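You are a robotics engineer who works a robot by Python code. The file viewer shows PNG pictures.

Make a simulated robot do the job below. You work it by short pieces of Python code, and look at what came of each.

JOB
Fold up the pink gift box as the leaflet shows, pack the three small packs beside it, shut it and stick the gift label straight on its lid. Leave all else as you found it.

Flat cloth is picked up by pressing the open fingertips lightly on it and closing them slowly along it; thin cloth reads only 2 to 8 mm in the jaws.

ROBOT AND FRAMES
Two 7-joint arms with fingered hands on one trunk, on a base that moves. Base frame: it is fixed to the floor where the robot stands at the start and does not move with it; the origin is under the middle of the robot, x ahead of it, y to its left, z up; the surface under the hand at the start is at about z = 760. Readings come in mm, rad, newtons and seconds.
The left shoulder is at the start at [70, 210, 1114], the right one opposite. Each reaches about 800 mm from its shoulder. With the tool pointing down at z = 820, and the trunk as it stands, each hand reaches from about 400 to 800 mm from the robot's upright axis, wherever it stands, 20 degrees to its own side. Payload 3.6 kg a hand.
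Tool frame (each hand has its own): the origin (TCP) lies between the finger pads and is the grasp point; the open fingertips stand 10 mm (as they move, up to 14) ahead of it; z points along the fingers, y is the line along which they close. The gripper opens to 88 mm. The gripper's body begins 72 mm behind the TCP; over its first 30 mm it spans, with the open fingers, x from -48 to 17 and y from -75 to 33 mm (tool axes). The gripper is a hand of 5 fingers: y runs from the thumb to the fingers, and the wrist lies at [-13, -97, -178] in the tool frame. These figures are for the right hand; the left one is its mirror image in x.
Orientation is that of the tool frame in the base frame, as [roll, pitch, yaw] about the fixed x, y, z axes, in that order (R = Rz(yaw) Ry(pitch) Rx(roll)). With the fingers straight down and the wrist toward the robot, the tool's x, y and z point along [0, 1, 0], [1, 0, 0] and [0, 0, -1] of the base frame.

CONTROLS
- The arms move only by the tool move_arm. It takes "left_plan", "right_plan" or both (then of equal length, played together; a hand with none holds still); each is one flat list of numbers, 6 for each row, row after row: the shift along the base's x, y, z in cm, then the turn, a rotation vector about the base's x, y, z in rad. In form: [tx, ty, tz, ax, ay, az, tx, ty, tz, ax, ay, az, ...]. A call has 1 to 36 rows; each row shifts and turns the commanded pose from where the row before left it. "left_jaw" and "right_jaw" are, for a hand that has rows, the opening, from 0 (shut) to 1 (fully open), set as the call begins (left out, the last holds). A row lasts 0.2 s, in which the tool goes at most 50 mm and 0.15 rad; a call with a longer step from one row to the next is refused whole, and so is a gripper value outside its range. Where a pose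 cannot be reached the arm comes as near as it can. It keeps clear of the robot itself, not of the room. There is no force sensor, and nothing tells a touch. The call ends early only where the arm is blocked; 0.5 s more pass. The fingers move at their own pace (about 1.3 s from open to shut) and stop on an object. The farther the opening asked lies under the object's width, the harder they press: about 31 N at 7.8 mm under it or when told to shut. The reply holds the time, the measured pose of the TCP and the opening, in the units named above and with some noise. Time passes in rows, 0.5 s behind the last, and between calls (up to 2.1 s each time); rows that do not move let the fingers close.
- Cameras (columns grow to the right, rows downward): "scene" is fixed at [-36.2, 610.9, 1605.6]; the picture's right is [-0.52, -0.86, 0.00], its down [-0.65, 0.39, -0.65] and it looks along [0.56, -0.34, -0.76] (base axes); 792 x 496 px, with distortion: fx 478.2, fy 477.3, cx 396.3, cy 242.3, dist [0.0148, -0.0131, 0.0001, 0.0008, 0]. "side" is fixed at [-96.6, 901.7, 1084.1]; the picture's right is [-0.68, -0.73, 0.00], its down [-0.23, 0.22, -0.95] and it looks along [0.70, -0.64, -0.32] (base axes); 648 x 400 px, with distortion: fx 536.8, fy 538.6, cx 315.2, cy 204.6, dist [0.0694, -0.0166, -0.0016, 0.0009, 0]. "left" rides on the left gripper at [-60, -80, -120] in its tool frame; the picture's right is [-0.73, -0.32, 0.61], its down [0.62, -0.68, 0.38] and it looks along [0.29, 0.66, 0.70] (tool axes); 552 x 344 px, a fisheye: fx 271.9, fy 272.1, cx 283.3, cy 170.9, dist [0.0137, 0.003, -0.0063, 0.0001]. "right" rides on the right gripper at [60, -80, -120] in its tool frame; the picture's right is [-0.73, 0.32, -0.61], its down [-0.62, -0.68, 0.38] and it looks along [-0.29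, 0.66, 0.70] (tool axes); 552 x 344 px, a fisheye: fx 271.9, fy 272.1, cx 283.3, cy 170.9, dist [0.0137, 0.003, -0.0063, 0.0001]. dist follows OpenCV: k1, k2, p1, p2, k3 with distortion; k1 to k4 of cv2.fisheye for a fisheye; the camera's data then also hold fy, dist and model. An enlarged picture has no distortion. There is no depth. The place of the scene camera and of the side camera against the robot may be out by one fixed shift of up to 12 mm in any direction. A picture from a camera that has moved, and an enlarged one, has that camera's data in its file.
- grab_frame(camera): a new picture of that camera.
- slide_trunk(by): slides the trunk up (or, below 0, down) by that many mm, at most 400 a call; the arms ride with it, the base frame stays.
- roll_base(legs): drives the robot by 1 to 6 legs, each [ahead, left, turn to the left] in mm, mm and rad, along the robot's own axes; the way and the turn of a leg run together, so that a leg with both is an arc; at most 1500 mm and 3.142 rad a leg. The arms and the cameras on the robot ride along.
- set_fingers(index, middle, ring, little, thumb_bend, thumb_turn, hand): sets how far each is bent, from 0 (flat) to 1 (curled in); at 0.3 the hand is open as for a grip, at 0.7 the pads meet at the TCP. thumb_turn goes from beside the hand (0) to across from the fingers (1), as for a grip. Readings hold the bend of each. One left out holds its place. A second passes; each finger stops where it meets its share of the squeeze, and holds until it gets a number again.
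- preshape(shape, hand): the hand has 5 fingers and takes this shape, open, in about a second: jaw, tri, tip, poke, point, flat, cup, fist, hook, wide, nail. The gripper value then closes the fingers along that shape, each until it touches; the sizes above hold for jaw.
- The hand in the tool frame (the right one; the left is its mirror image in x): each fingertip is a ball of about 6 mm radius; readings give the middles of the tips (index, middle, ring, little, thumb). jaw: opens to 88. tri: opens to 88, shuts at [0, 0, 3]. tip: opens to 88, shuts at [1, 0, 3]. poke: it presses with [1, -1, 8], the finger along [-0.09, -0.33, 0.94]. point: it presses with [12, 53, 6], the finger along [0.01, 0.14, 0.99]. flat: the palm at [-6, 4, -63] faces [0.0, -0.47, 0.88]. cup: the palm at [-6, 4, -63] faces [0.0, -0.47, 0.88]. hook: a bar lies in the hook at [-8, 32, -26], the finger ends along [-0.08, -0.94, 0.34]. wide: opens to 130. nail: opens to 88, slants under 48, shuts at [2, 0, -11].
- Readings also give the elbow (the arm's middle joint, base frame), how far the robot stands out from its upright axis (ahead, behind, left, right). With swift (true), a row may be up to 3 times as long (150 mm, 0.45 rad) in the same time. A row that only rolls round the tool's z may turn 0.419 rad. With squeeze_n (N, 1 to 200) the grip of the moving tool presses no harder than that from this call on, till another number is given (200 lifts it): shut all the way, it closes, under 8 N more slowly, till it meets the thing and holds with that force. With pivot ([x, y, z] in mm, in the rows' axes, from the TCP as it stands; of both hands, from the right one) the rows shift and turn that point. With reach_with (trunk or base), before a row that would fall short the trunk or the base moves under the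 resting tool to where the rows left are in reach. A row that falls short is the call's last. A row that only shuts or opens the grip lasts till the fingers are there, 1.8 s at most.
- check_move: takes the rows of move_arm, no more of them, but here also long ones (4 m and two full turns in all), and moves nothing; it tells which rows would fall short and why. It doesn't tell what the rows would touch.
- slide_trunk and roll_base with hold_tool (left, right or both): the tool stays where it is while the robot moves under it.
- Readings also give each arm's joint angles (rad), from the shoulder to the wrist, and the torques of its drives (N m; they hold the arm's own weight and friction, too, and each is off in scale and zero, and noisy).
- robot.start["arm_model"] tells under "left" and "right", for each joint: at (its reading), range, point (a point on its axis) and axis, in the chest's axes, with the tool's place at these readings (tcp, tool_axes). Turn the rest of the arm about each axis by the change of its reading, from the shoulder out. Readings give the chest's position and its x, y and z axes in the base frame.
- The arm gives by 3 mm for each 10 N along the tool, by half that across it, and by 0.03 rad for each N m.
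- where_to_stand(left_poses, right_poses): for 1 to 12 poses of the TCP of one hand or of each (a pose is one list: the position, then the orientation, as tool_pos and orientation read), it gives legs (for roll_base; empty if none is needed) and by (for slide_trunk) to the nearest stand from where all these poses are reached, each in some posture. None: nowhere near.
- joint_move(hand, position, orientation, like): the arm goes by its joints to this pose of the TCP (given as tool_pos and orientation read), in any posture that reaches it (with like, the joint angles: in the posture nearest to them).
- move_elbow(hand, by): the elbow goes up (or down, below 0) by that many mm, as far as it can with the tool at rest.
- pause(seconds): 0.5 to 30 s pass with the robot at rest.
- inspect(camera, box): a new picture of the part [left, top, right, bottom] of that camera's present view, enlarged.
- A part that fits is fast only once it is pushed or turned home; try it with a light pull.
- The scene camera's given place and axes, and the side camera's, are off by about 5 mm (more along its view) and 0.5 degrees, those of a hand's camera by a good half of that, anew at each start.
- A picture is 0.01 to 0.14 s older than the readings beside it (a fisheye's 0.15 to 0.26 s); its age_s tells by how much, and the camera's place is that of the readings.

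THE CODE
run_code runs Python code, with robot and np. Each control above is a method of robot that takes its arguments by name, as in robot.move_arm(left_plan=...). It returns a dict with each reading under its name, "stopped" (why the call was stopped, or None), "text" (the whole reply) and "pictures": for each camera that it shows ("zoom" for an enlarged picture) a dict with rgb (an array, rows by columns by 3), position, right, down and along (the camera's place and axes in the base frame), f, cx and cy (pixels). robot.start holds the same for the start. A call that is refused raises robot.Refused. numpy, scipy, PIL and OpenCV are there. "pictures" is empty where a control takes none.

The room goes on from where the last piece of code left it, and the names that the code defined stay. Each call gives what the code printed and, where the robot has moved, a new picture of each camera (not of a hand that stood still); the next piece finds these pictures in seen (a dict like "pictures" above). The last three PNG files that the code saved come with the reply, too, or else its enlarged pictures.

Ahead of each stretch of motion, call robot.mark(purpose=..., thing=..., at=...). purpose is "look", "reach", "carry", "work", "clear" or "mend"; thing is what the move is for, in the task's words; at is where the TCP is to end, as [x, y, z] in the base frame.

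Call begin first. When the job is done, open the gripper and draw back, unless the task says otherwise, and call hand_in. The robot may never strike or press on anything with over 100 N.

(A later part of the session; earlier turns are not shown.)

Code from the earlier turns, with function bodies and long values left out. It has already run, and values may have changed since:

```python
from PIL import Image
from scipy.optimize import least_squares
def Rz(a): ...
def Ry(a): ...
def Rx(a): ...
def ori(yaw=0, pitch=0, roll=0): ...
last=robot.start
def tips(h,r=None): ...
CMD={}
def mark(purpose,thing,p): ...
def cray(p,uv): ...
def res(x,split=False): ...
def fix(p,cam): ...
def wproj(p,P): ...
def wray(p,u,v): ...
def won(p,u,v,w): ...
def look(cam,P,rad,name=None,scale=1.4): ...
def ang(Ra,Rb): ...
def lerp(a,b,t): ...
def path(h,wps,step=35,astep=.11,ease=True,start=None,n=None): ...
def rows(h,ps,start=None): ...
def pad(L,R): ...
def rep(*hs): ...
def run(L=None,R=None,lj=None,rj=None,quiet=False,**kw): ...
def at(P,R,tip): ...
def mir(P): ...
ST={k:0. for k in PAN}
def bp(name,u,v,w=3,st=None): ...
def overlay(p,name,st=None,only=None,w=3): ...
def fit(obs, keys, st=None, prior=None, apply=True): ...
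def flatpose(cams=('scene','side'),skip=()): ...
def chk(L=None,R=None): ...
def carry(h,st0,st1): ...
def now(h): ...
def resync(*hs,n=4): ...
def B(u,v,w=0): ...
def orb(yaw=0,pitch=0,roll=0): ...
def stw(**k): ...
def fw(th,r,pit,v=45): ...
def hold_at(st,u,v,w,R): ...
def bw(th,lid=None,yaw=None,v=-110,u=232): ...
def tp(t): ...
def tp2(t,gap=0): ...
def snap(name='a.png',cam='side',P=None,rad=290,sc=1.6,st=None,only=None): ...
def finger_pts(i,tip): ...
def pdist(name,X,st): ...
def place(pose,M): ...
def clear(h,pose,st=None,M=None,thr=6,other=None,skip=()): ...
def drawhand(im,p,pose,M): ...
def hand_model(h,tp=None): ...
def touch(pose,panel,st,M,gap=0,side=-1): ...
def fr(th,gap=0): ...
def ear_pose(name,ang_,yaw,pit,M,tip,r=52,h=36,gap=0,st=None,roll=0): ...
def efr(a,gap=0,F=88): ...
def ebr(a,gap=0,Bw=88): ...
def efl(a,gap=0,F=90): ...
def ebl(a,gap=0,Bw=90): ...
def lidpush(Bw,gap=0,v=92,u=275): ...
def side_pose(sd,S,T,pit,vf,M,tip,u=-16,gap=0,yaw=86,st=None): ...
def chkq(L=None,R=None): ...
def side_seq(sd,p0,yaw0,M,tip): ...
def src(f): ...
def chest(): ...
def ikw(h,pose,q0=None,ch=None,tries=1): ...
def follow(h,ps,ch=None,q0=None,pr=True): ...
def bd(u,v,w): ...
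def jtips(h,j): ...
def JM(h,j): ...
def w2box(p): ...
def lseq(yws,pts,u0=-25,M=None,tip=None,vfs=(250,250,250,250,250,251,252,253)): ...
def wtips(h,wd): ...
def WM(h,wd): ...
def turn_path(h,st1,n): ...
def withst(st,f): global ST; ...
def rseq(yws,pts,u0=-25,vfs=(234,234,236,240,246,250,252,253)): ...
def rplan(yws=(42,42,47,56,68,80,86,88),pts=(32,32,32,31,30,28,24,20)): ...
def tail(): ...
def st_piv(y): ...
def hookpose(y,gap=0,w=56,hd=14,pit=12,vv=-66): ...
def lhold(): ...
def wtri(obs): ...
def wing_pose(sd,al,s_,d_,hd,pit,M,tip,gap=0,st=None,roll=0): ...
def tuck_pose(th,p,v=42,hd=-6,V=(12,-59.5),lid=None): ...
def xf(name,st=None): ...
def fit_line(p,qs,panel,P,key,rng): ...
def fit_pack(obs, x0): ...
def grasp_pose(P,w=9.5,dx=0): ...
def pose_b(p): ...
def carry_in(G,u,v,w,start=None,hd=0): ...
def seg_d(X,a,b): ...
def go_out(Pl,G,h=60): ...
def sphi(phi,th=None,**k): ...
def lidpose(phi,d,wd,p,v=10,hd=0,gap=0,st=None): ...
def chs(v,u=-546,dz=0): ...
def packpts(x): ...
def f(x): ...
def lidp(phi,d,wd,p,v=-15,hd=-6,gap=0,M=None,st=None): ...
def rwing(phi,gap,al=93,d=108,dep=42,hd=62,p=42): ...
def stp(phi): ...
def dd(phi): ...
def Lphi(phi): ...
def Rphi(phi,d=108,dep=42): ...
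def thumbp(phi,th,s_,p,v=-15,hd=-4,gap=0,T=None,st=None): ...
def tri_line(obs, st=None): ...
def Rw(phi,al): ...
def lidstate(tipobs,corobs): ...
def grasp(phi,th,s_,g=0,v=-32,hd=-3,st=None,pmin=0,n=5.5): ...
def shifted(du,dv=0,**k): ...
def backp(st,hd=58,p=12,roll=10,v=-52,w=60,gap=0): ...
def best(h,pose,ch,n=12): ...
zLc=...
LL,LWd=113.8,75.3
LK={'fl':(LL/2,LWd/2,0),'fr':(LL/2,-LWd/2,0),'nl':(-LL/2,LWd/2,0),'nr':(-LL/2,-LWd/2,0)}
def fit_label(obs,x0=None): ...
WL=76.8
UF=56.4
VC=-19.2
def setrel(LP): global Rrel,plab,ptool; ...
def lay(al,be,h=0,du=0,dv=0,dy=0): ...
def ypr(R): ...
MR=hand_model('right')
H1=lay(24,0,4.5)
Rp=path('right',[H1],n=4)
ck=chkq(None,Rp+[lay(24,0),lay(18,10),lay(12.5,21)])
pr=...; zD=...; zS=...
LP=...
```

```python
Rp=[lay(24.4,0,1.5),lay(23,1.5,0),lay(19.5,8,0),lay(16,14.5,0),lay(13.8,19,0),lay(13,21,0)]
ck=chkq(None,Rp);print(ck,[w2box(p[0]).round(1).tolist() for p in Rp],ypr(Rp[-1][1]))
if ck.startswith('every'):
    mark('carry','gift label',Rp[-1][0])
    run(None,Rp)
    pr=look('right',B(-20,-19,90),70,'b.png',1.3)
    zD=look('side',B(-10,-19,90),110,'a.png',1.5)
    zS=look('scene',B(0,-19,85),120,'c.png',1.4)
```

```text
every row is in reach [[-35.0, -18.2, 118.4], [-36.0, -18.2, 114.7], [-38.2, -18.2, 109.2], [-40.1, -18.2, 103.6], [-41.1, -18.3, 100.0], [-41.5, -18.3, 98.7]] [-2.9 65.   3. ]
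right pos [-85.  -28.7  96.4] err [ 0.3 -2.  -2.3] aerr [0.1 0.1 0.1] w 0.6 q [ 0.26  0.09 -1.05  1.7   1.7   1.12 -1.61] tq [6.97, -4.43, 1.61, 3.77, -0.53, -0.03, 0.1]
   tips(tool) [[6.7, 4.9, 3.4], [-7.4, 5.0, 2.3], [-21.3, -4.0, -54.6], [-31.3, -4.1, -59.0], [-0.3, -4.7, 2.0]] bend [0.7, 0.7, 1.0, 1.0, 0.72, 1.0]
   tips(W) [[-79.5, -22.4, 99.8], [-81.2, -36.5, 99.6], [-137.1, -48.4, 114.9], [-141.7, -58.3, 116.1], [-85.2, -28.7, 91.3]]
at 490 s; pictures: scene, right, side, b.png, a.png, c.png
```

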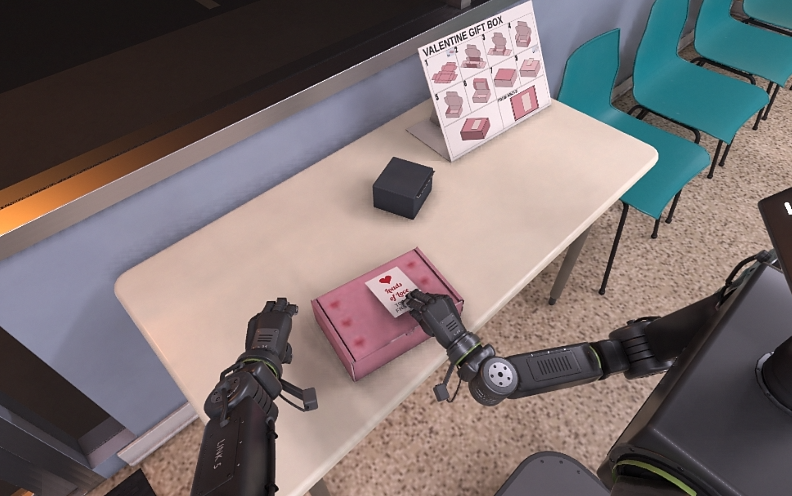

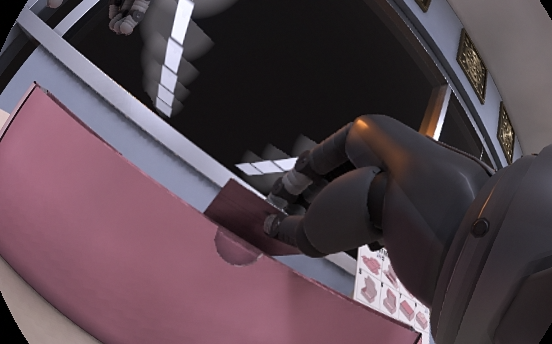

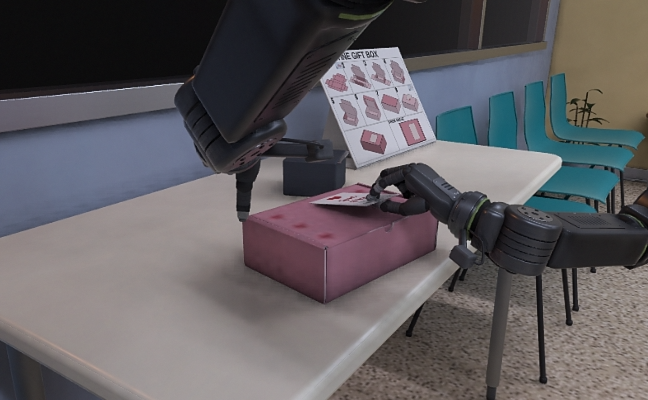

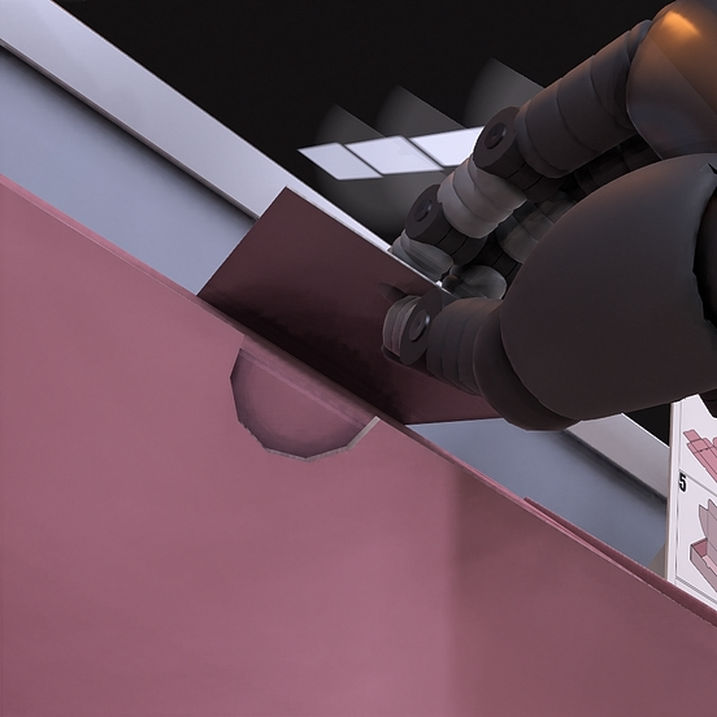

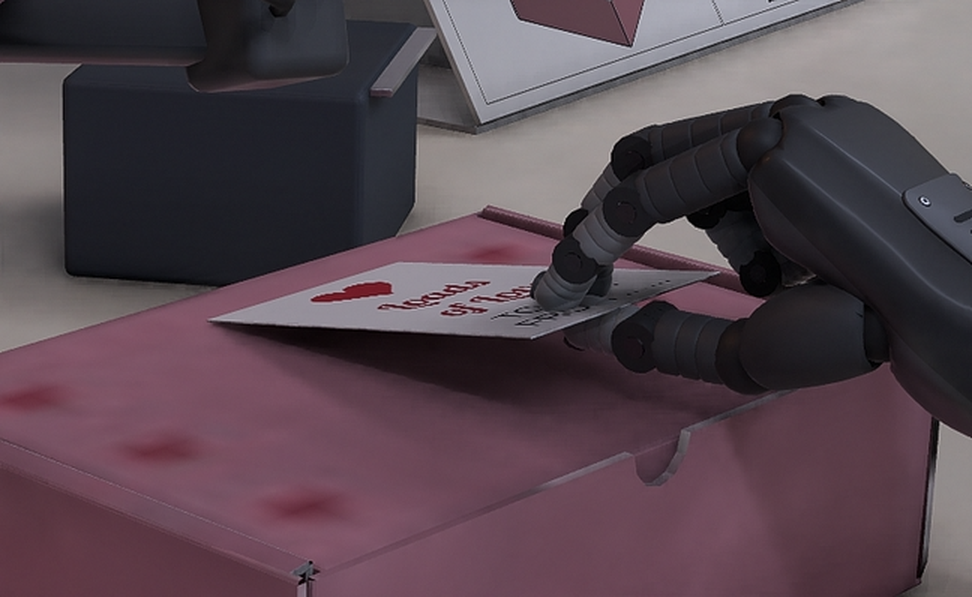

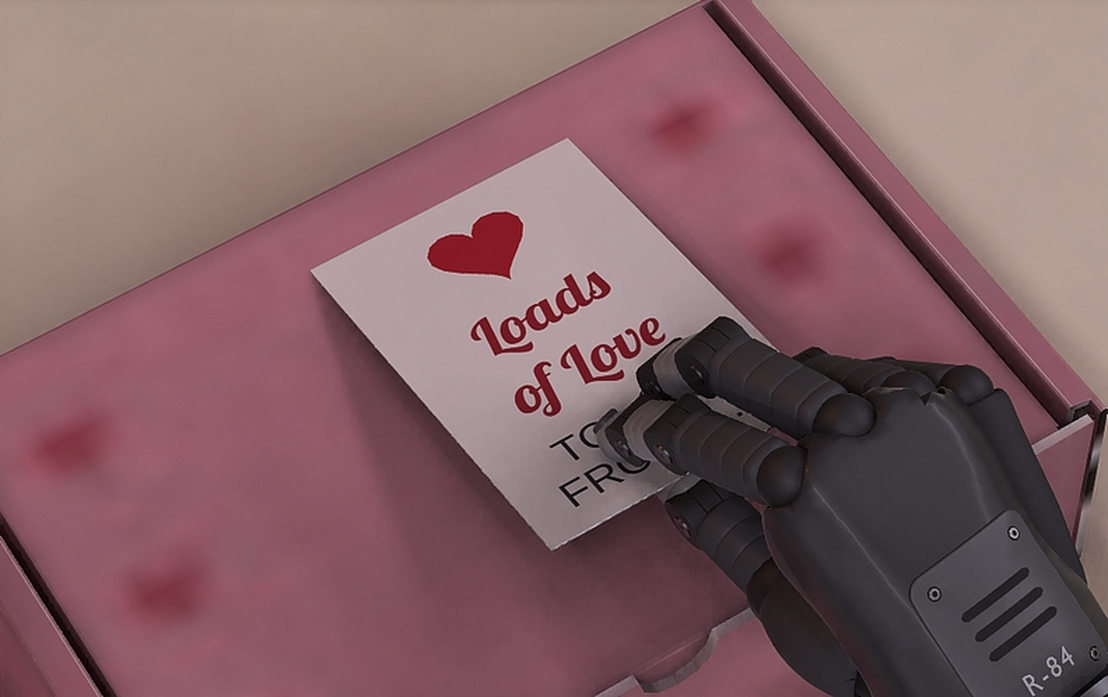

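```python
LP=fit_label([(zS,(310,271),'fl'),(zS,(567,138),'fr'),(zS,(551,550),'nl'),(pr,(287,186),'nl'),(zD,(207,321),'fl'),(zD,(399,262),'fr'),(zD,(532,338),'nl'),(zD,(720,272),'nr')])
for q in [(0,354),(350,181),(700,5),(1058,428)]: print(w2box(won(zS,*q,76.8)).round(1))
for q in [(310,271),(567,138)]: print('far corner on lid',w2box(won(zS,*q,77.3)).round(1))
MB=WM('left',0);TB=wtips('left',0);print(TB)
MR=hand_model('right')
def press(u,h,hd=-62,p=12,v=VC):
    R=Rz(ST['yaw'])@ori(hd,p,0);X=TB[[0,1,2,4]]@R.T;low=X[:,2].min()-6
    ctr=(X[0]+X[1]+2*X[3])/4
    return (B(u,v,h)-[ctr[0],ctr[1],low],R)
for hd,p in((-62,12),(-50,8),(-70,8)):
    P=press(42,79.5,hd,p);print(w2box(P[0]).round(1),clear('left',P,None,MB,8,(CMD['right'],MR)),[w2box(P[0]+P[1]@t).round(0).tolist() for t in TB])
    print(chkq(path('left',[(P[0]+[0,0,30],P[1]),P,press(0,77,hd,p),press(-40,76,hd,p)])));follow('left',[P,press(-40,76,hd,p)])
```

```text
centre [  2.9 -21.5  87.9] yaw/pitch/roll [ 0.1 11.4 -0. ] res [0.1 0.5 0.2 1.  0.5 0.1 0.7 0.5]
{'fl': [58.6, 16.3, 76.6], 'fr': [58.7, -59.0, 76.7], 'nl': [-53.0, 16.0, 99.2], 'nr': [-52.8, -59.3, 99.2]}
[77.8 92.1 76.8]
[77.1 -6.1 76.8]
[  77.2 -112.1   76.8]
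[ -78.2 -111.3   76.8]
far corner on lid [58.1 16.4 77.3]
far corner on lid [ 58.7 -59.2  77.3]
[[ -5.   6.   3.]
 [  9.   6.   3.]
 [ 23.   6.   0.]
 [ 36.   8. -10.]
 [ -0.  -7.   3.]]
[ 41.1 -19.6  89.9] lid:thumb3:1 lid:middle3:4 lid:index3:4 [[40.0, -28.0, 88.0], [52.0, -21.0, 88.0], [64.0, -14.0, 91.0], [76.0, -8.0, 101.0], [38.0, -14.0, 86.0]]
every row is in reach
e=0 m=0.29 q=[1.74, 0.4, -2.27, 1.3, -0.15, 0.47, 1.77] el=[-237.  236.  386.]
e=0 m=0.30 q=[1.8, 0.61, -2.26, 1.72, -0.53, 0.25, 2.07] el=[-266.  295.  396.]
[ 41.3 -19.9  89.4] lid:thumb3:1 lid:middle3:3 lid:index3:3 [[42.0, -28.0, 87.0], [52.0, -19.0, 87.0], [63.0, -10.0, 90.0], [73.0, -2.0, 100.0], [37.0, -15.0, 86.0]]
every row is in reach
e=0 m=0.26 q=[1.8, 0.39, -2.31, 1.42, -0.55, 0.27, 2.34] el=[-239.  234.  403.]
e=0 m=0.05 q=[1.99, 0.45, -2.51, 1.82, -0.57, 0.0, 2.43] el=[-259.  256.  448.]
[ 41.1 -19.6  89.4] lid:thumb3:1 lid:middle3:3 lid:index3:4 [[39.0, -27.0, 87.0], [52.0, -23.0, 87.0], [65.0, -17.0, 90.0], [77.0, -13.0, 100.0], [39.0, -13.0, 86.0]]
every row is in reach
e=0 m=0.30 q=[1.73, 0.33, -2.27, 1.17, -0.21, 0.65, 1.75] el=[-231.  217.  383.]
e=0 m=0.31 q=[1.8, 0.56, -2.25, 1.64, -0.5, 0.42, 1.97] el=[-258.  280.  399.]
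at 490 s; pictures: scene, side
```

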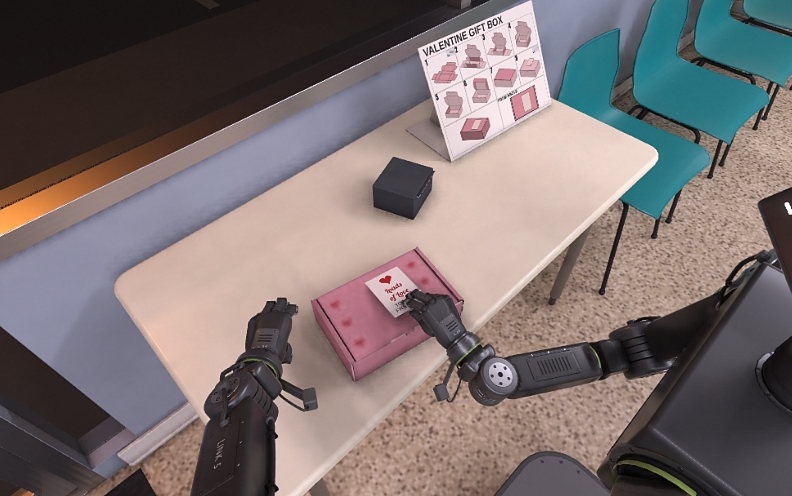

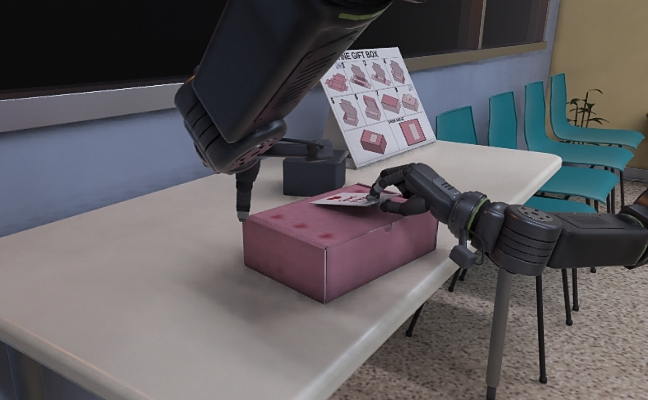

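```python
VC=-21
P1=press(51,76.4,-62,12,VC);hv=(P1[0]+[0,0,16],P1[1])
Lp=path('left',[(lerp(CMD['left'],hv,.6)[0]+[0,0,14],lerp(CMD['left'],hv,.7)[1]),(hv[0]+bd(-3,14,14),hv[1]),hv],step=30)
ck=chkq(Lp+[P1]);ML=hand_model('left');bad=[clear('left',p,None,ML if i<4 else MB,10,(CMD['right'],MR)) for i,p in enumerate(Lp)];print(len(Lp),ck,bad)
if ck.startswith('every') and not any(bad):
    mark('reach','gift label',P1[0])
    run(Lp,None,lj=0,quiet=True,squeeze_n=15)
    resync('left',n=3);TB=np.array(last['left_fingertips']);print(TB,last['left_grip_width'])
    if last['left_grip_width']<4:
        P1=press(51,76.4,-62,12,VC)
        mark('work','gift label',P1[0])
        run([lerp(CMD['left'],P1,.55),lerp(CMD['left'],P1,.85),P1],None);rep('right')
        print([w2box(t).round(1).tolist() for t in tips('left')])
    zD=look('side',B(10,-19,90),110,'a.png',1.5)
    zS=look('scene',B(0,-19,85),120,'c.png',1.4)
    zLc=look('left',B(10,-19,85),90,'b.png',1.3)
```

```text
9 every row is in reach ['', '', '', '', '', '', '', '', '']
[[ -4.5   3.8   4. ]
 [  9.    8.3   2.5]
 [ 22.5   3.1   0.8]
 [ 36.2  35.8 -11. ]
 [ -0.8 -10.5   2.6]] 3.6
left pos [  3.5 -48.1  87.9] err [-1.1  1.1  0.8] aerr [-0.5 -0.1 -0.3] w 0.2 q [ 1.75  0.36 -2.31  1.25 -0.04  0.49  1.69] tq [11.92, -0.95, 3.44, -1.43, -0.18, -0.16, -0.11]
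   tips(tool) [[-5.2, 0.1, 2.6], [8.9, 0.9, 3.1], [22.9, 2.2, 0.3], [36.4, 34.3, -9.7], [1.2, 3.2, -0.1]] bend [0.71, 0.71, 0.71, 0.45, 0.71, 1.0]
   tips(W) [[-1.3, -50.2, 85.4], [12.5, -47.0, 85.1], [26.1, -43.7, 88.1], [47.3, -67.9, 104.8], [5.6, -50.7, 88.7]]
right pos [-84.9 -28.7  96.2] err [ 0.4 -2.  -2.5] aerr [0.  0.  0.2] w 0.6 q [ 0.26  0.09 -1.05  1.7   1.7   1.12 -1.61] tq [7.25, -5.53, 1.78, 4.4, -0.63, -0.02, 0.03]
   tips(tool) [[6.4, 4.5, 2.5], [-7.4, 5.0, 2.3], [-21.3, -4.0, -54.6], [-31.3, -4.1, -59.0], [-1.0, -5.0, 2.5]] bend [0.71, 0.71, 1.0, 1.0, 0.71, 1.0]
   tips(W) [[-80.4, -22.7, 99.6], [-81.1, -36.5, 99.4], [-137.0, -48.5, 114.6], [-141.5, -58.4, 115.8], [-84.8, -29.4, 90.6]]
[[45.5, -24.9, 85.4], [58.4, -19.1, 85.1], [71.2, -13.2, 88.1], [96.7, -32.8, 104.8], [52.3, -24.1, 88.7]]
at 494 s; pictures: scene, left, side, a.png, c.png, b.png
```

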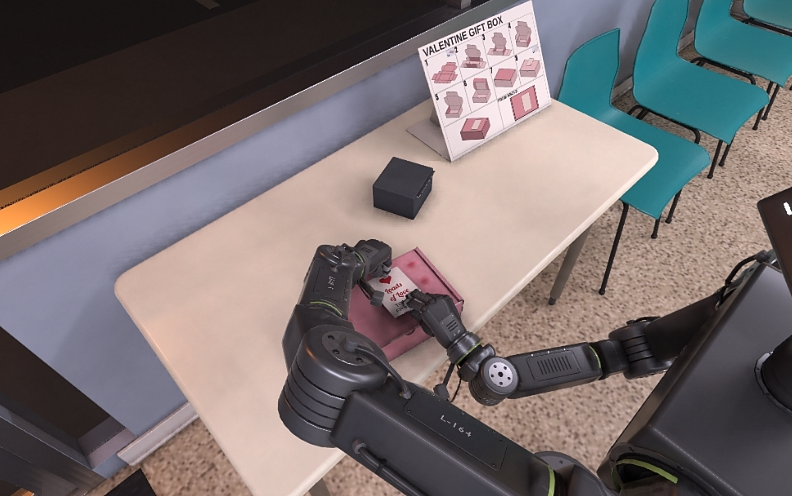

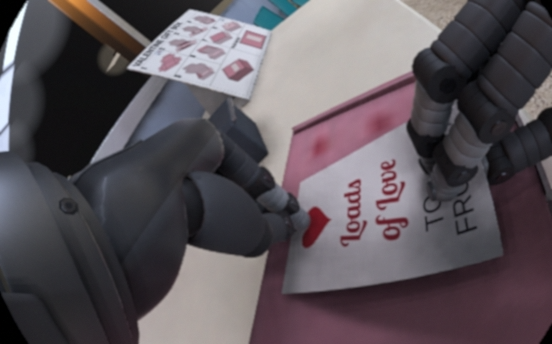

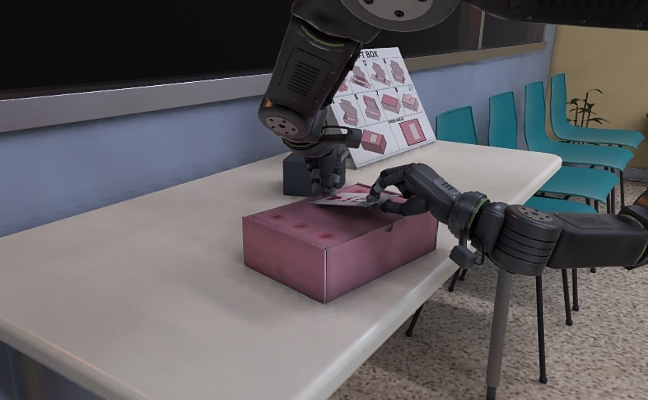

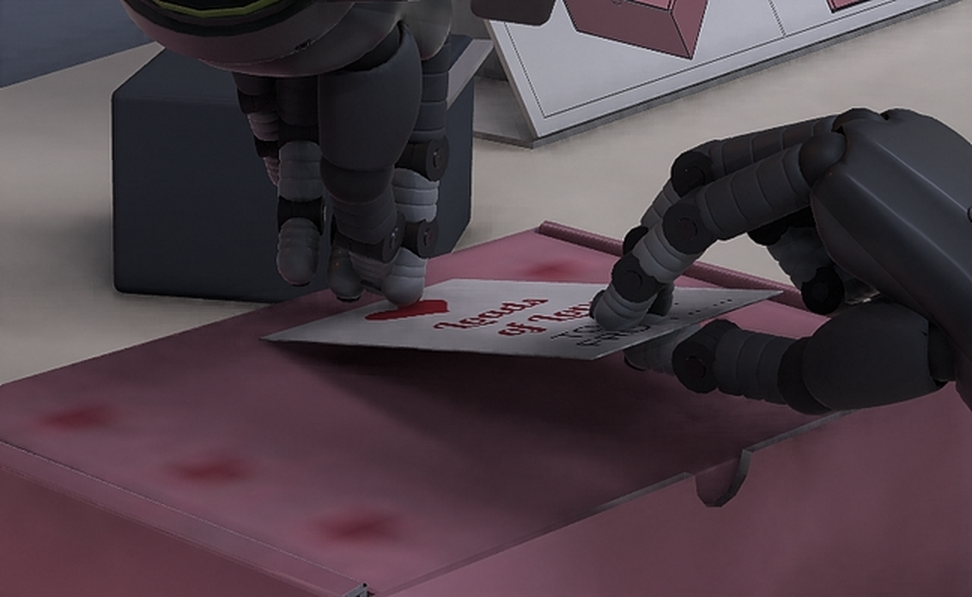

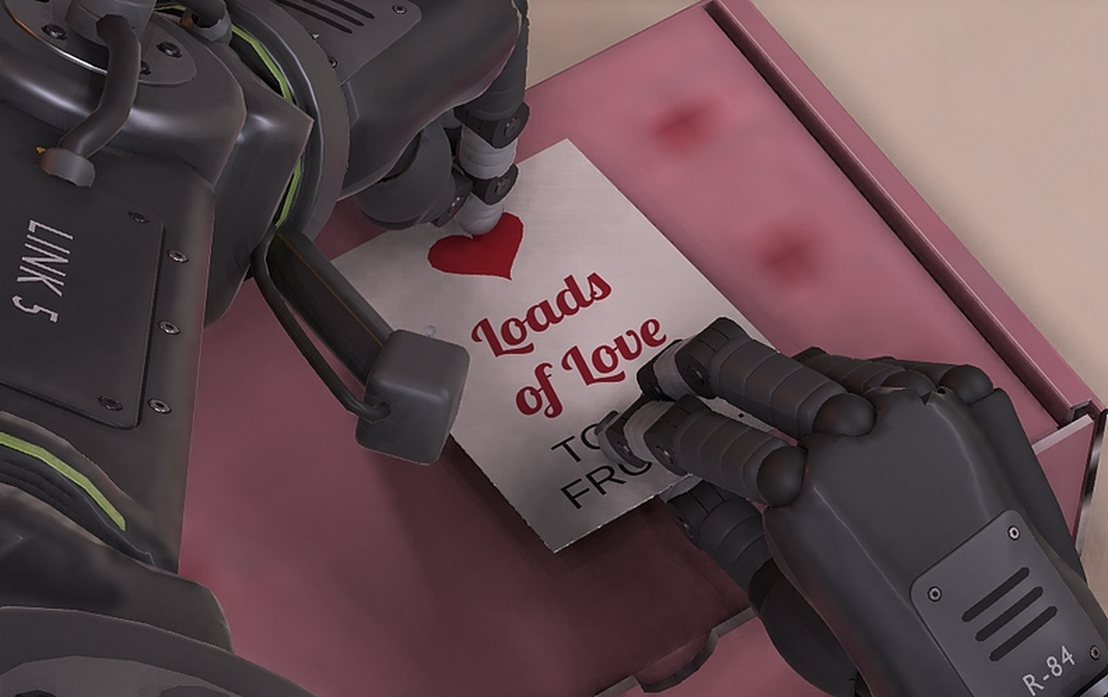

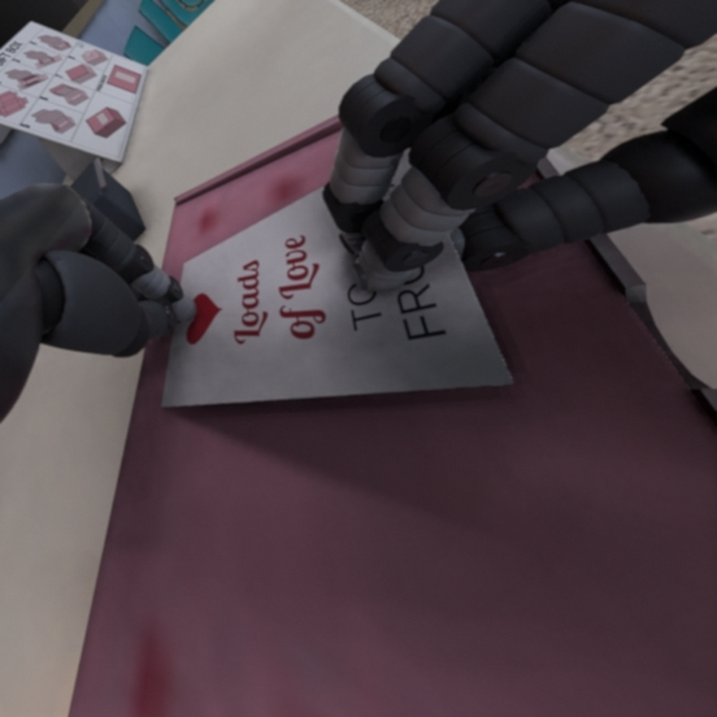

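```python
cl=CMD['left'];cr=CMD['right'];hb=Rz(-3)@np.array([1.,0,0])
mark('work','gift label',cl[0]+[0,0,-4.5])
run([(cl[0]+[0,0,-2],cl[1])],None,quiet=True)
Rp=[(cr[0]+[0,0,3.5],cr[1]),(cr[0]-hb*2+[0,0,5],cr[1]),(cr[0]-hb*10+[0,0,5],cr[1]),(cr[0]-hb*22+[0,0,5],cr[1]),(cr[0]-hb*36+[0,0,6],cr[1]),(cr[0]-hb*46+[0,0,9],cr[1])]
Lp=[(cl[0]+[0,0,-z],cl[1]) for z in (2.3,3,3.8,4.5,4.5,4.5)]
ck=chkq(Lp,Rp);print(ck)
if ck.startswith('every'):
    mark('clear','gift label',Rp[-1][0])
    run(Lp,Rp,rj=17/88)
    print([w2box(t).round(1).tolist() for t in tips('left')])
    zD=look('side',B(10,-19,90),110,'a.png',1.5)
    zS=look('scene',B(0,-19,85),120,'c.png',1.4)
    zLc=look('left',B(10,-19,80),90,'b.png',1.3)
```

```text
every row is in reach
left pos [  5.3 -48.8  85.8] err [0.7 0.3 3.2] aerr [-0.4 -0.4 -0.2] w 0.2 q [ 1.74  0.35 -2.3   1.23 -0.04  0.49  1.68] tq [10.49, -0.4, 2.14, -0.47, -0.26, -0.2, -0.02]
   tips(tool) [[-2.9, -0.5, 2.1], [9.2, 2.2, 1.4], [22.9, 2.2, 0.3], [36.4, 34.3, -9.7], [1.2, 4.8, -1.0]] bend [0.72, 0.72, 0.71, 0.45, 0.71, 1.0]
   tips(W) [[2.5, -49.6, 83.7], [14.8, -48.5, 85.0], [27.9, -44.4, 86.1], [49.1, -68.5, 102.8], [7.7, -52.7, 87.8]]
right pos [-130.5  -27.2  106.2] err [ 0.7 -2.9 -1.5] aerr [0.1 0.1 0. ] w 18.4 q [ 0.18  0.11 -1.1   1.83  1.66  1.17 -1.68] tq [5.75, -5.56, 1.54, 3.81, -0.64, -0.09, 0.08]
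   tips(tool) [[7.5, 14.0, 3.2], [-6.7, 14.3, 3.8], [-20.5, -4.4, -46.6], [-31.1, -6.2, -53.7], [-0.3, -15.4, 0.8]] bend [0.63, 0.62, 0.95, 0.97, 0.61, 1.0]
   tips(W) [[-121.4, -20.8, 117.9], [-121.4, -35.0, 117.2], [-175.6, -46.3, 120.9], [-183.3, -56.6, 121.7], [-136.3, -26.4, 91.9]]
[[49.2, -23.6, 83.7], [61.0, -20.1, 85.0], [73.0, -13.6, 86.1], [98.5, -33.1, 102.8], [54.9, -25.7, 87.8]]
at 497 s; pictures: scene, right, side, a.png, c.png, b.png
```

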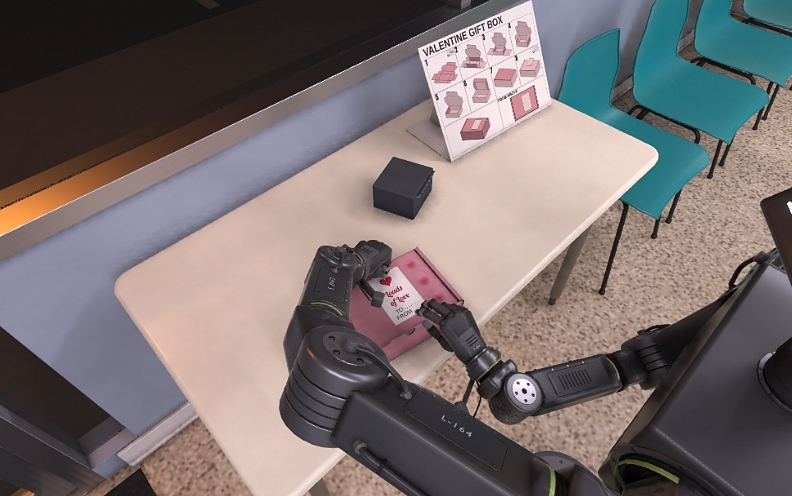

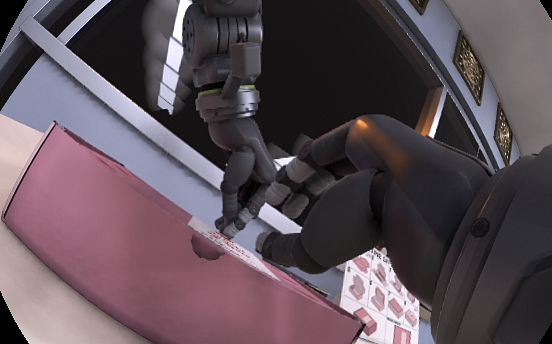

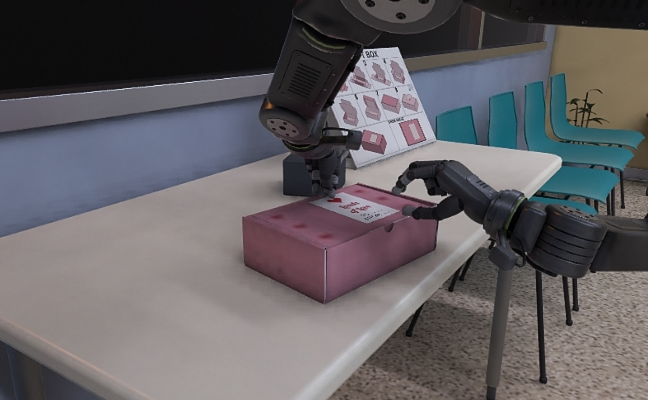

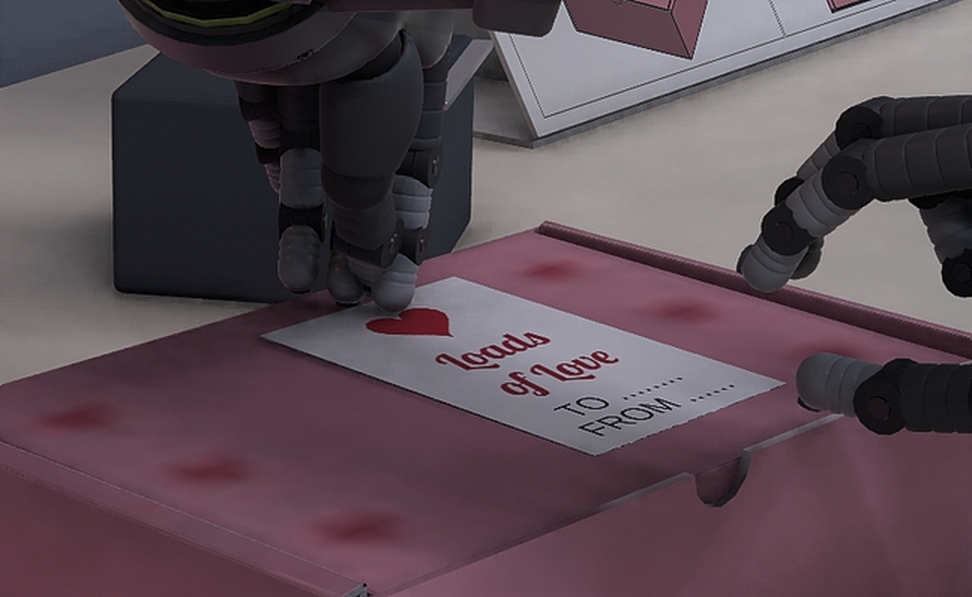

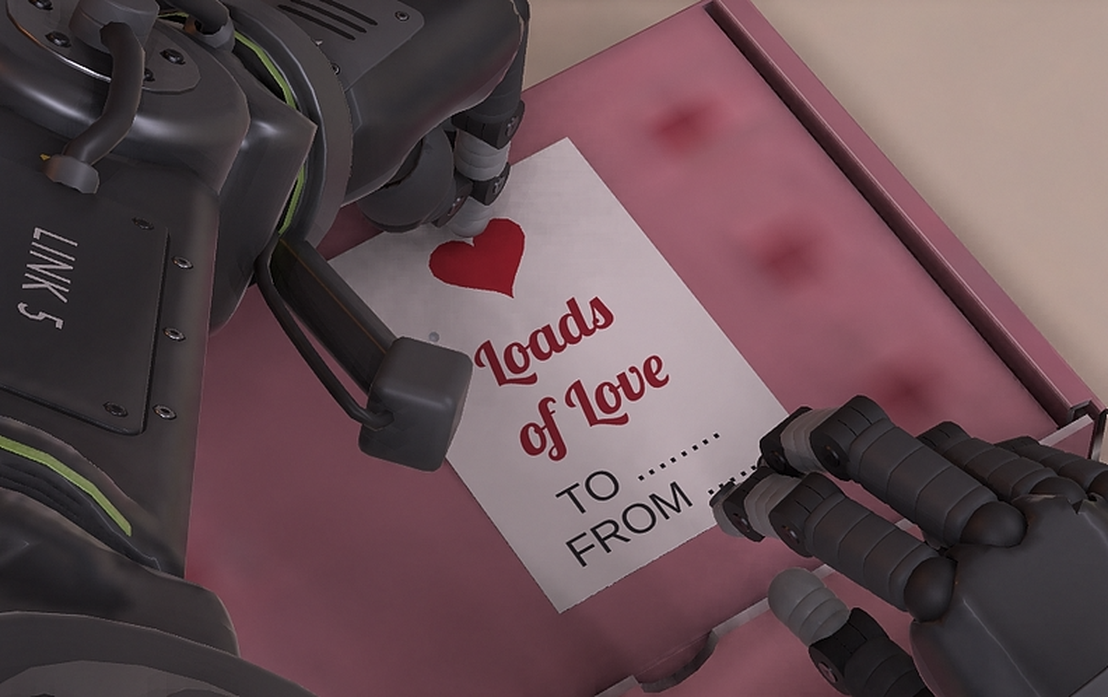

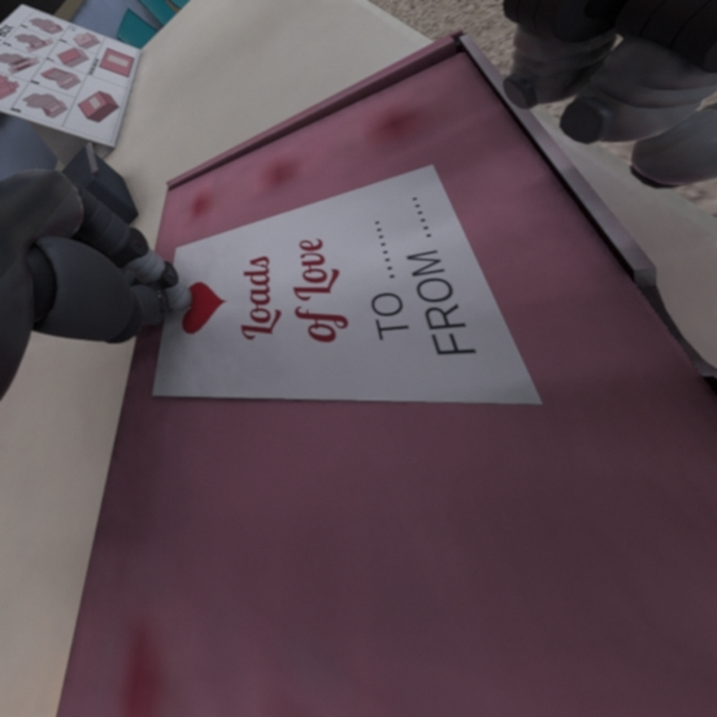

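```python
LP=fit_label([(zS,(568,137),'fr'),(zS,(561,612),'nl'),(zD,(261,335),'fl'),(zD,(455,277),'fr'),(zD,(595,456),'nl'),(zD,(785,383),'nr'),(zLc,(153,396),'fl'),(zLc,(542,404),'nl'),(zLc,(433,165),'nr')],np.array([0,-19,77,0,0,0.]))
cl=CMD['left'];cr=CMD['right'];w0=cl[0][2];ML=hand_model('left');MR=hand_model('right')
def lp(du,w): return (np.r_[(cl[0]+bd(du,0,0))[:2],w],cl[1])
Lp=[lp(0,w0+7),lp(-12,w0+15),lp(-38,w0+15),lp(-52,w0+8),lp(-53,w0+1),lp(-53,w0-2),lp(-53,w0-2.8)]
RE=(np.array([-60,-300,175.]),ori(12,48))
Rp=path('right',[(cr[0]+[-6,-45,32],ori(0,62)),(np.array([-100,-200,170.]),ori(7,54)),RE],step=44,astep=.1)
ck=chkq(Lp,Rp);bad=[clear('right',r_,None,MR,6,(l,ML)) for l,r_ in zip(*pad(Lp,Rp))];print(len(Rp),ck,bad)
if ck.startswith('every') and not any(bad[1:]):
    mark('work','gift label',Lp[-1][0])
    run(Lp,Rp,rj=.6);print([w2box(t).round(1).tolist() for t in tips('left')])
    zD=look('side',B(0,-10,70),150,'a.png',1.5)
    zLc=look('left',B(-10,-19,80),100,'b.png',1.3)
```

```text
centre [  1.1 -21.7  75.8] yaw/pitch/roll [ 0.4 -1.4 -0.2] res [0.7 0.9 0.4 0.2 0.6 0.7 0.8 0.8 0.6]
{'fl': [57.7, 16.4, 77.1], 'fr': [58.2, -58.9, 77.4], 'nl': [-56.0, 15.6, 74.3], 'nr': [-55.5, -59.7, 74.6]}
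8 every row is in reach ['', '', '', '', '', '', '', '']
left pos [-46.4 -39.5  82.5] err [ 0.9 -0.7  2.7] aerr [-0.3 -0.5 -0.3] w 0.2 q [ 1.81  0.48 -2.34  1.54 -0.06  0.31  1.67] tq [8.6, -1.27, 1.2, 1.05, -0.26, 0.54, 0.06]
   tips(tool) [[-2.9, -0.5, 2.1], [10.5, 2.9, 1.6], [22.9, 2.2, 0.3], [36.4, 34.3, -9.7], [1.2, 4.8, -1.0]] bend [0.71, 0.71, 0.71, 0.45, 0.71, 1.0]
   tips(W) [[-49.2, -40.3, 80.4], [-35.5, -39.6, 81.7], [-23.8, -35.1, 82.8], [-2.7, -59.3, 99.6], [-44.0, -43.5, 84.5]]
right pos [ -60.1 -304.7  174. ] err [-0.1 -4.7 -1. ] aerr [ 0.1  0.1 -0.1] w 51.1 q [ 0.26  1.14 -0.57  2.23  2.85  0.64 -1.77] tq [6.97, 6.33, 5.13, 2.06, -0.3, 0.0, 0.02]
   tips(tool) [[7.9, 32.3, 2.6], [-7.2, 32.1, 2.8], [-22.4, -6.5, -46.8], [-31.7, -8.0, -51.1], [-0.1, -32.6, 2.3]] bend [0.46, 0.46, 0.95, 0.96, 0.47, 1.0]
   tips(W) [[-38.7, -292.2, 196.3], [-35.5, -306.9, 195.9], [-93.7, -334.7, 200.6], [-95.9, -344.7, 202.3], [-79.8, -308.9, 148.3]]
[[-3.4, -24.6, 80.4], [9.9, -21.2, 81.7], [20.5, -14.6, 82.8], [45.9, -34.2, 99.6], [2.3, -26.7, 84.5]]
at 500 s; pictures: scene, right, left, side, a.png, b.png
```

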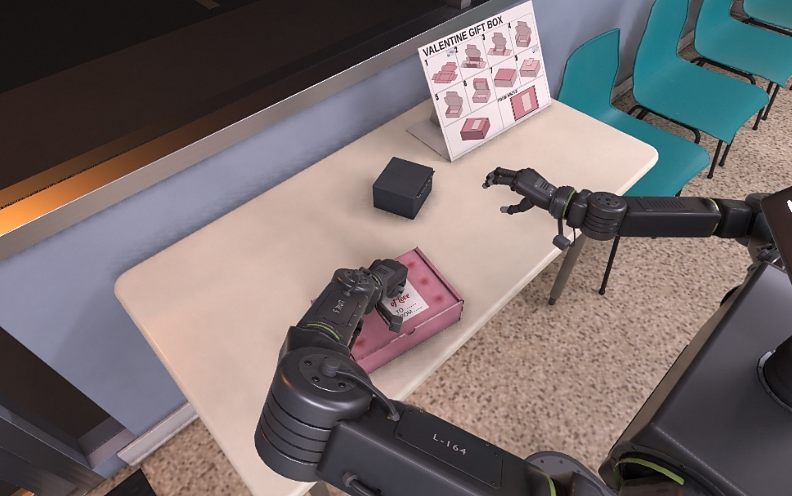

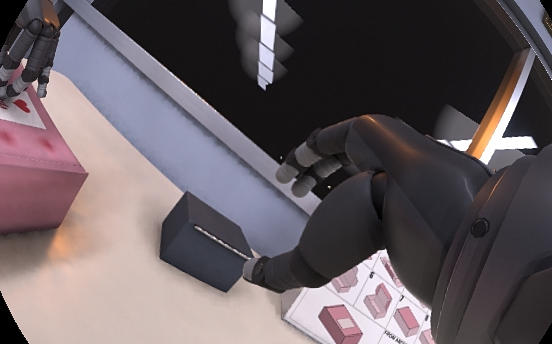

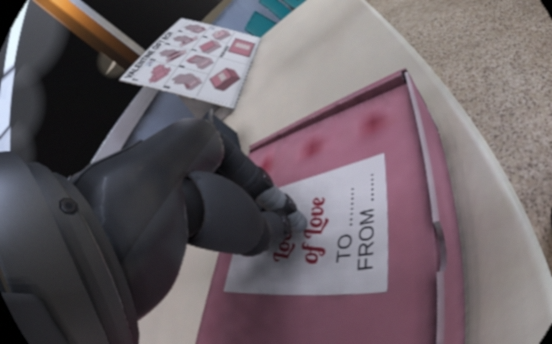

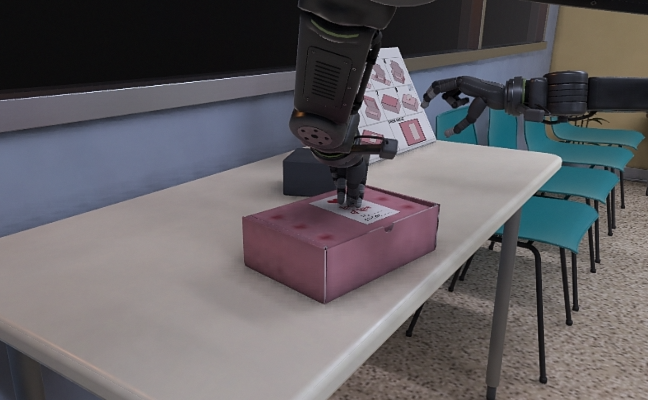

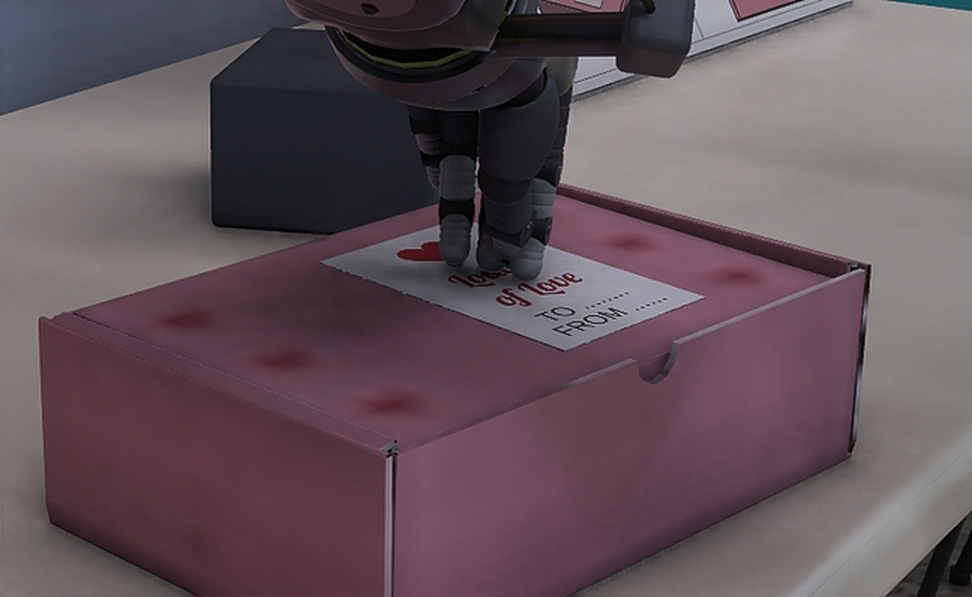

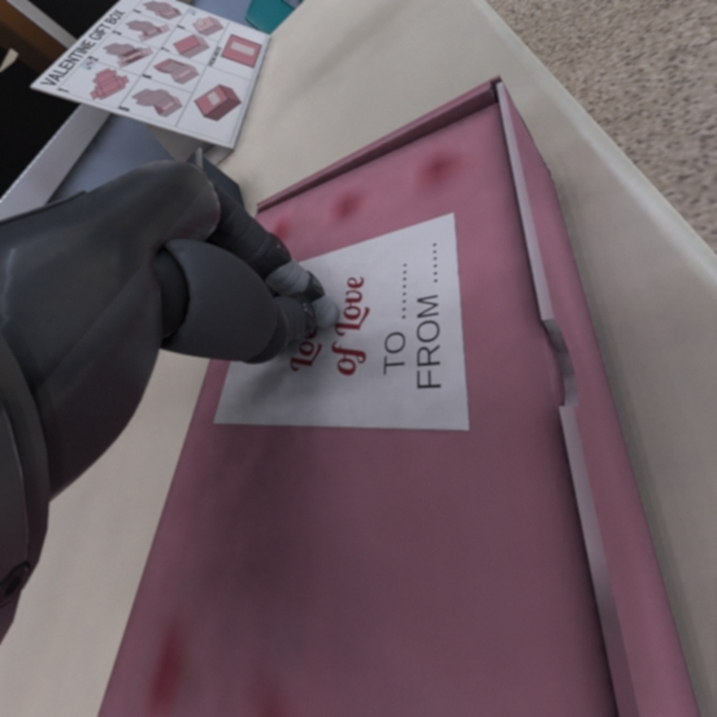

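```python
Lp=[lp(-53,w0+5),lp(-62,w0+12),lp(-84,w0+12),lp(-93,w0+5),lp(-94,w0-1),lp(-94,w0-3.8),lp(-94,w0-4.6)]
LE=(np.array([-30,215,185.]),ori(-40,28))
Lo=path('left',[(Lp[-1][0]+[0,4,40],cl[1]),(np.array([-70,80,165.]),ori(-58,20)),LE],step=40,start=Lp[-1])
ck=chkq(Lp+Lo);print(ck,len(Lo))
if ck.startswith('every'):
    mark('work','gift label',Lp[-1][0])
    run(Lp,None);print([w2box(t).round(1).tolist() for t in tips('left')])
    mark('clear','gift box',LE[0])
    run(Lo[:2],None,quiet=True) if False else None
    zLc=look('left',B(-30,-19,80),100,'b.png',1.3)
```

```text
every row is in reach 9
left pos [-86.9 -31.   81.3] err [ 0.7 -0.2  3.3] aerr [-0.4 -0.6 -0.3] w 0.2 q [ 1.86  0.56 -2.38  1.73 -0.08  0.21  1.65] tq [6.77, -1.4, 0.29, 0.52, -0.28, 0.42, 0.0]
   tips(tool) [[-2.9, -0.5, 2.1], [10.5, 2.9, 1.6], [22.9, 2.2, 0.3], [36.4, 34.3, -9.7], [1.2, 4.8, -1.0]] bend [0.71, 0.71, 0.71, 0.45, 0.71, 1.0]
   tips(W) [[-89.6, -31.8, 79.1], [-75.9, -31.1, 80.5], [-64.3, -26.6, 81.7], [-43.2, -50.8, 98.6], [-84.5, -35.0, 83.4]]
[[-44.7, -24.1, 79.1], [-31.4, -20.8, 80.5], [-20.8, -14.1, 81.7], [4.5, -33.7, 98.6], [-39.0, -26.2, 83.4]]
at 502 s; pictures: scene, left, side, b.png
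```

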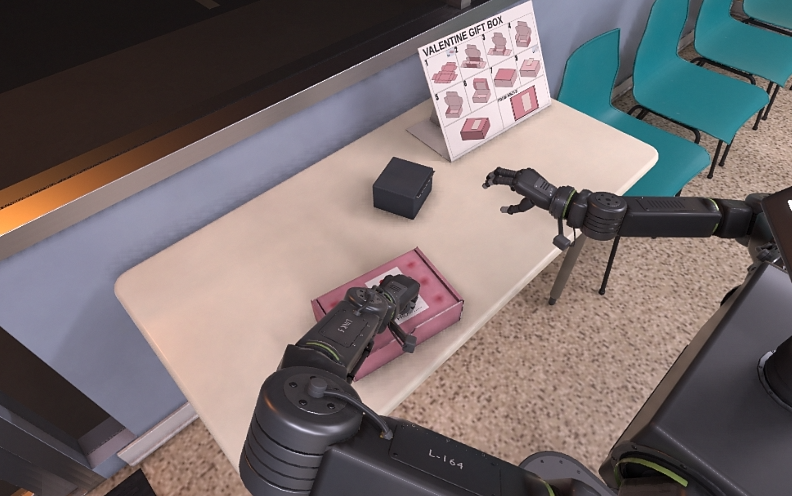

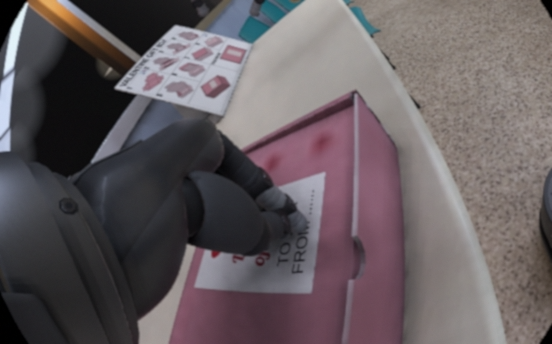

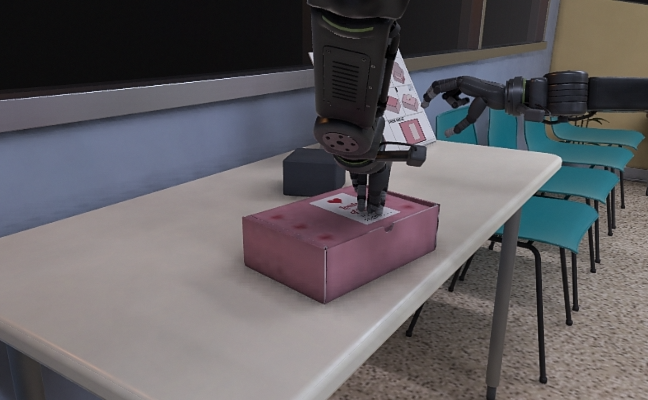

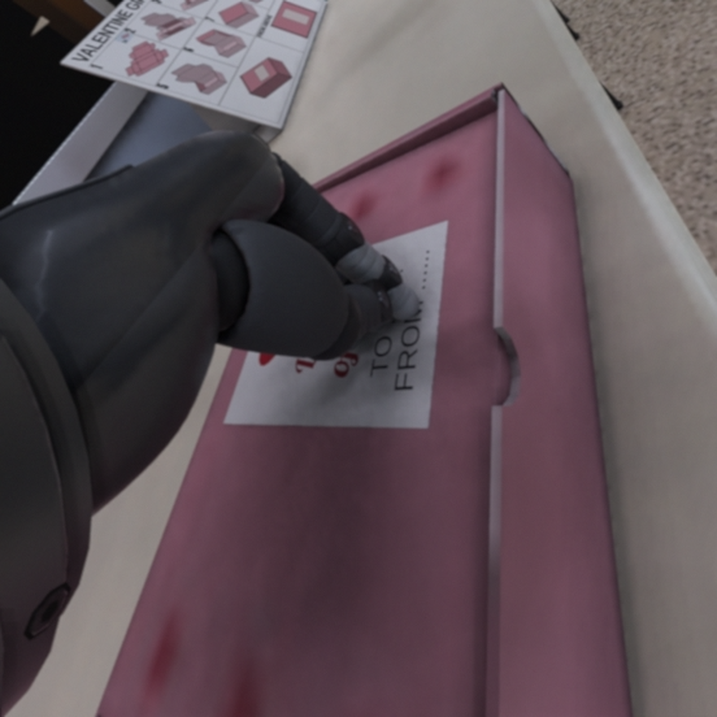

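```python
mark('clear','gift box',LE[0])
run(Lo[:2],None,quiet=True)
run(Lo[2:],None,lj=80/130,squeeze_n=200)
zS=look('scene',B(0,0,60),165,'c.png',1.4)
zD=look('side',B(0,0,55),175,'a.png',1.6)
zR=look('right',B(0,-30,55),150,'b.png',1.3)
```

```text
left pos [-32.2 213.8 183.1] err [-2.2 -1.2 -1.9] aerr [-0.1 -0.2 -0.1] w 80.7 q [ 2.07  1.25 -2.38  1.77 -0.26  0.24  1.83] tq [8.43, -4.47, 6.97, -0.14, 0.09, -0.24, 0.03]
   tips(tool) [[-5.4, 46.0, 3.3], [10.2, 45.9, 3.0], [23.2, 46.5, -0.1], [35.5, 44.4, -14.1], [0.4, -46.9, 2.0]] bend [0.33, 0.34, 0.34, 0.35, 0.33, 0.98]
   tips(W) [[-3.5, 182.5, 202.0], [6.4, 194.6, 202.2], [14.0, 205.2, 205.2], [15.4, 220.0, 216.6], [-62.9, 240.1, 159.2]]
at 505 s; pictures: scene, left, side, c.png, a.png, b.png
```

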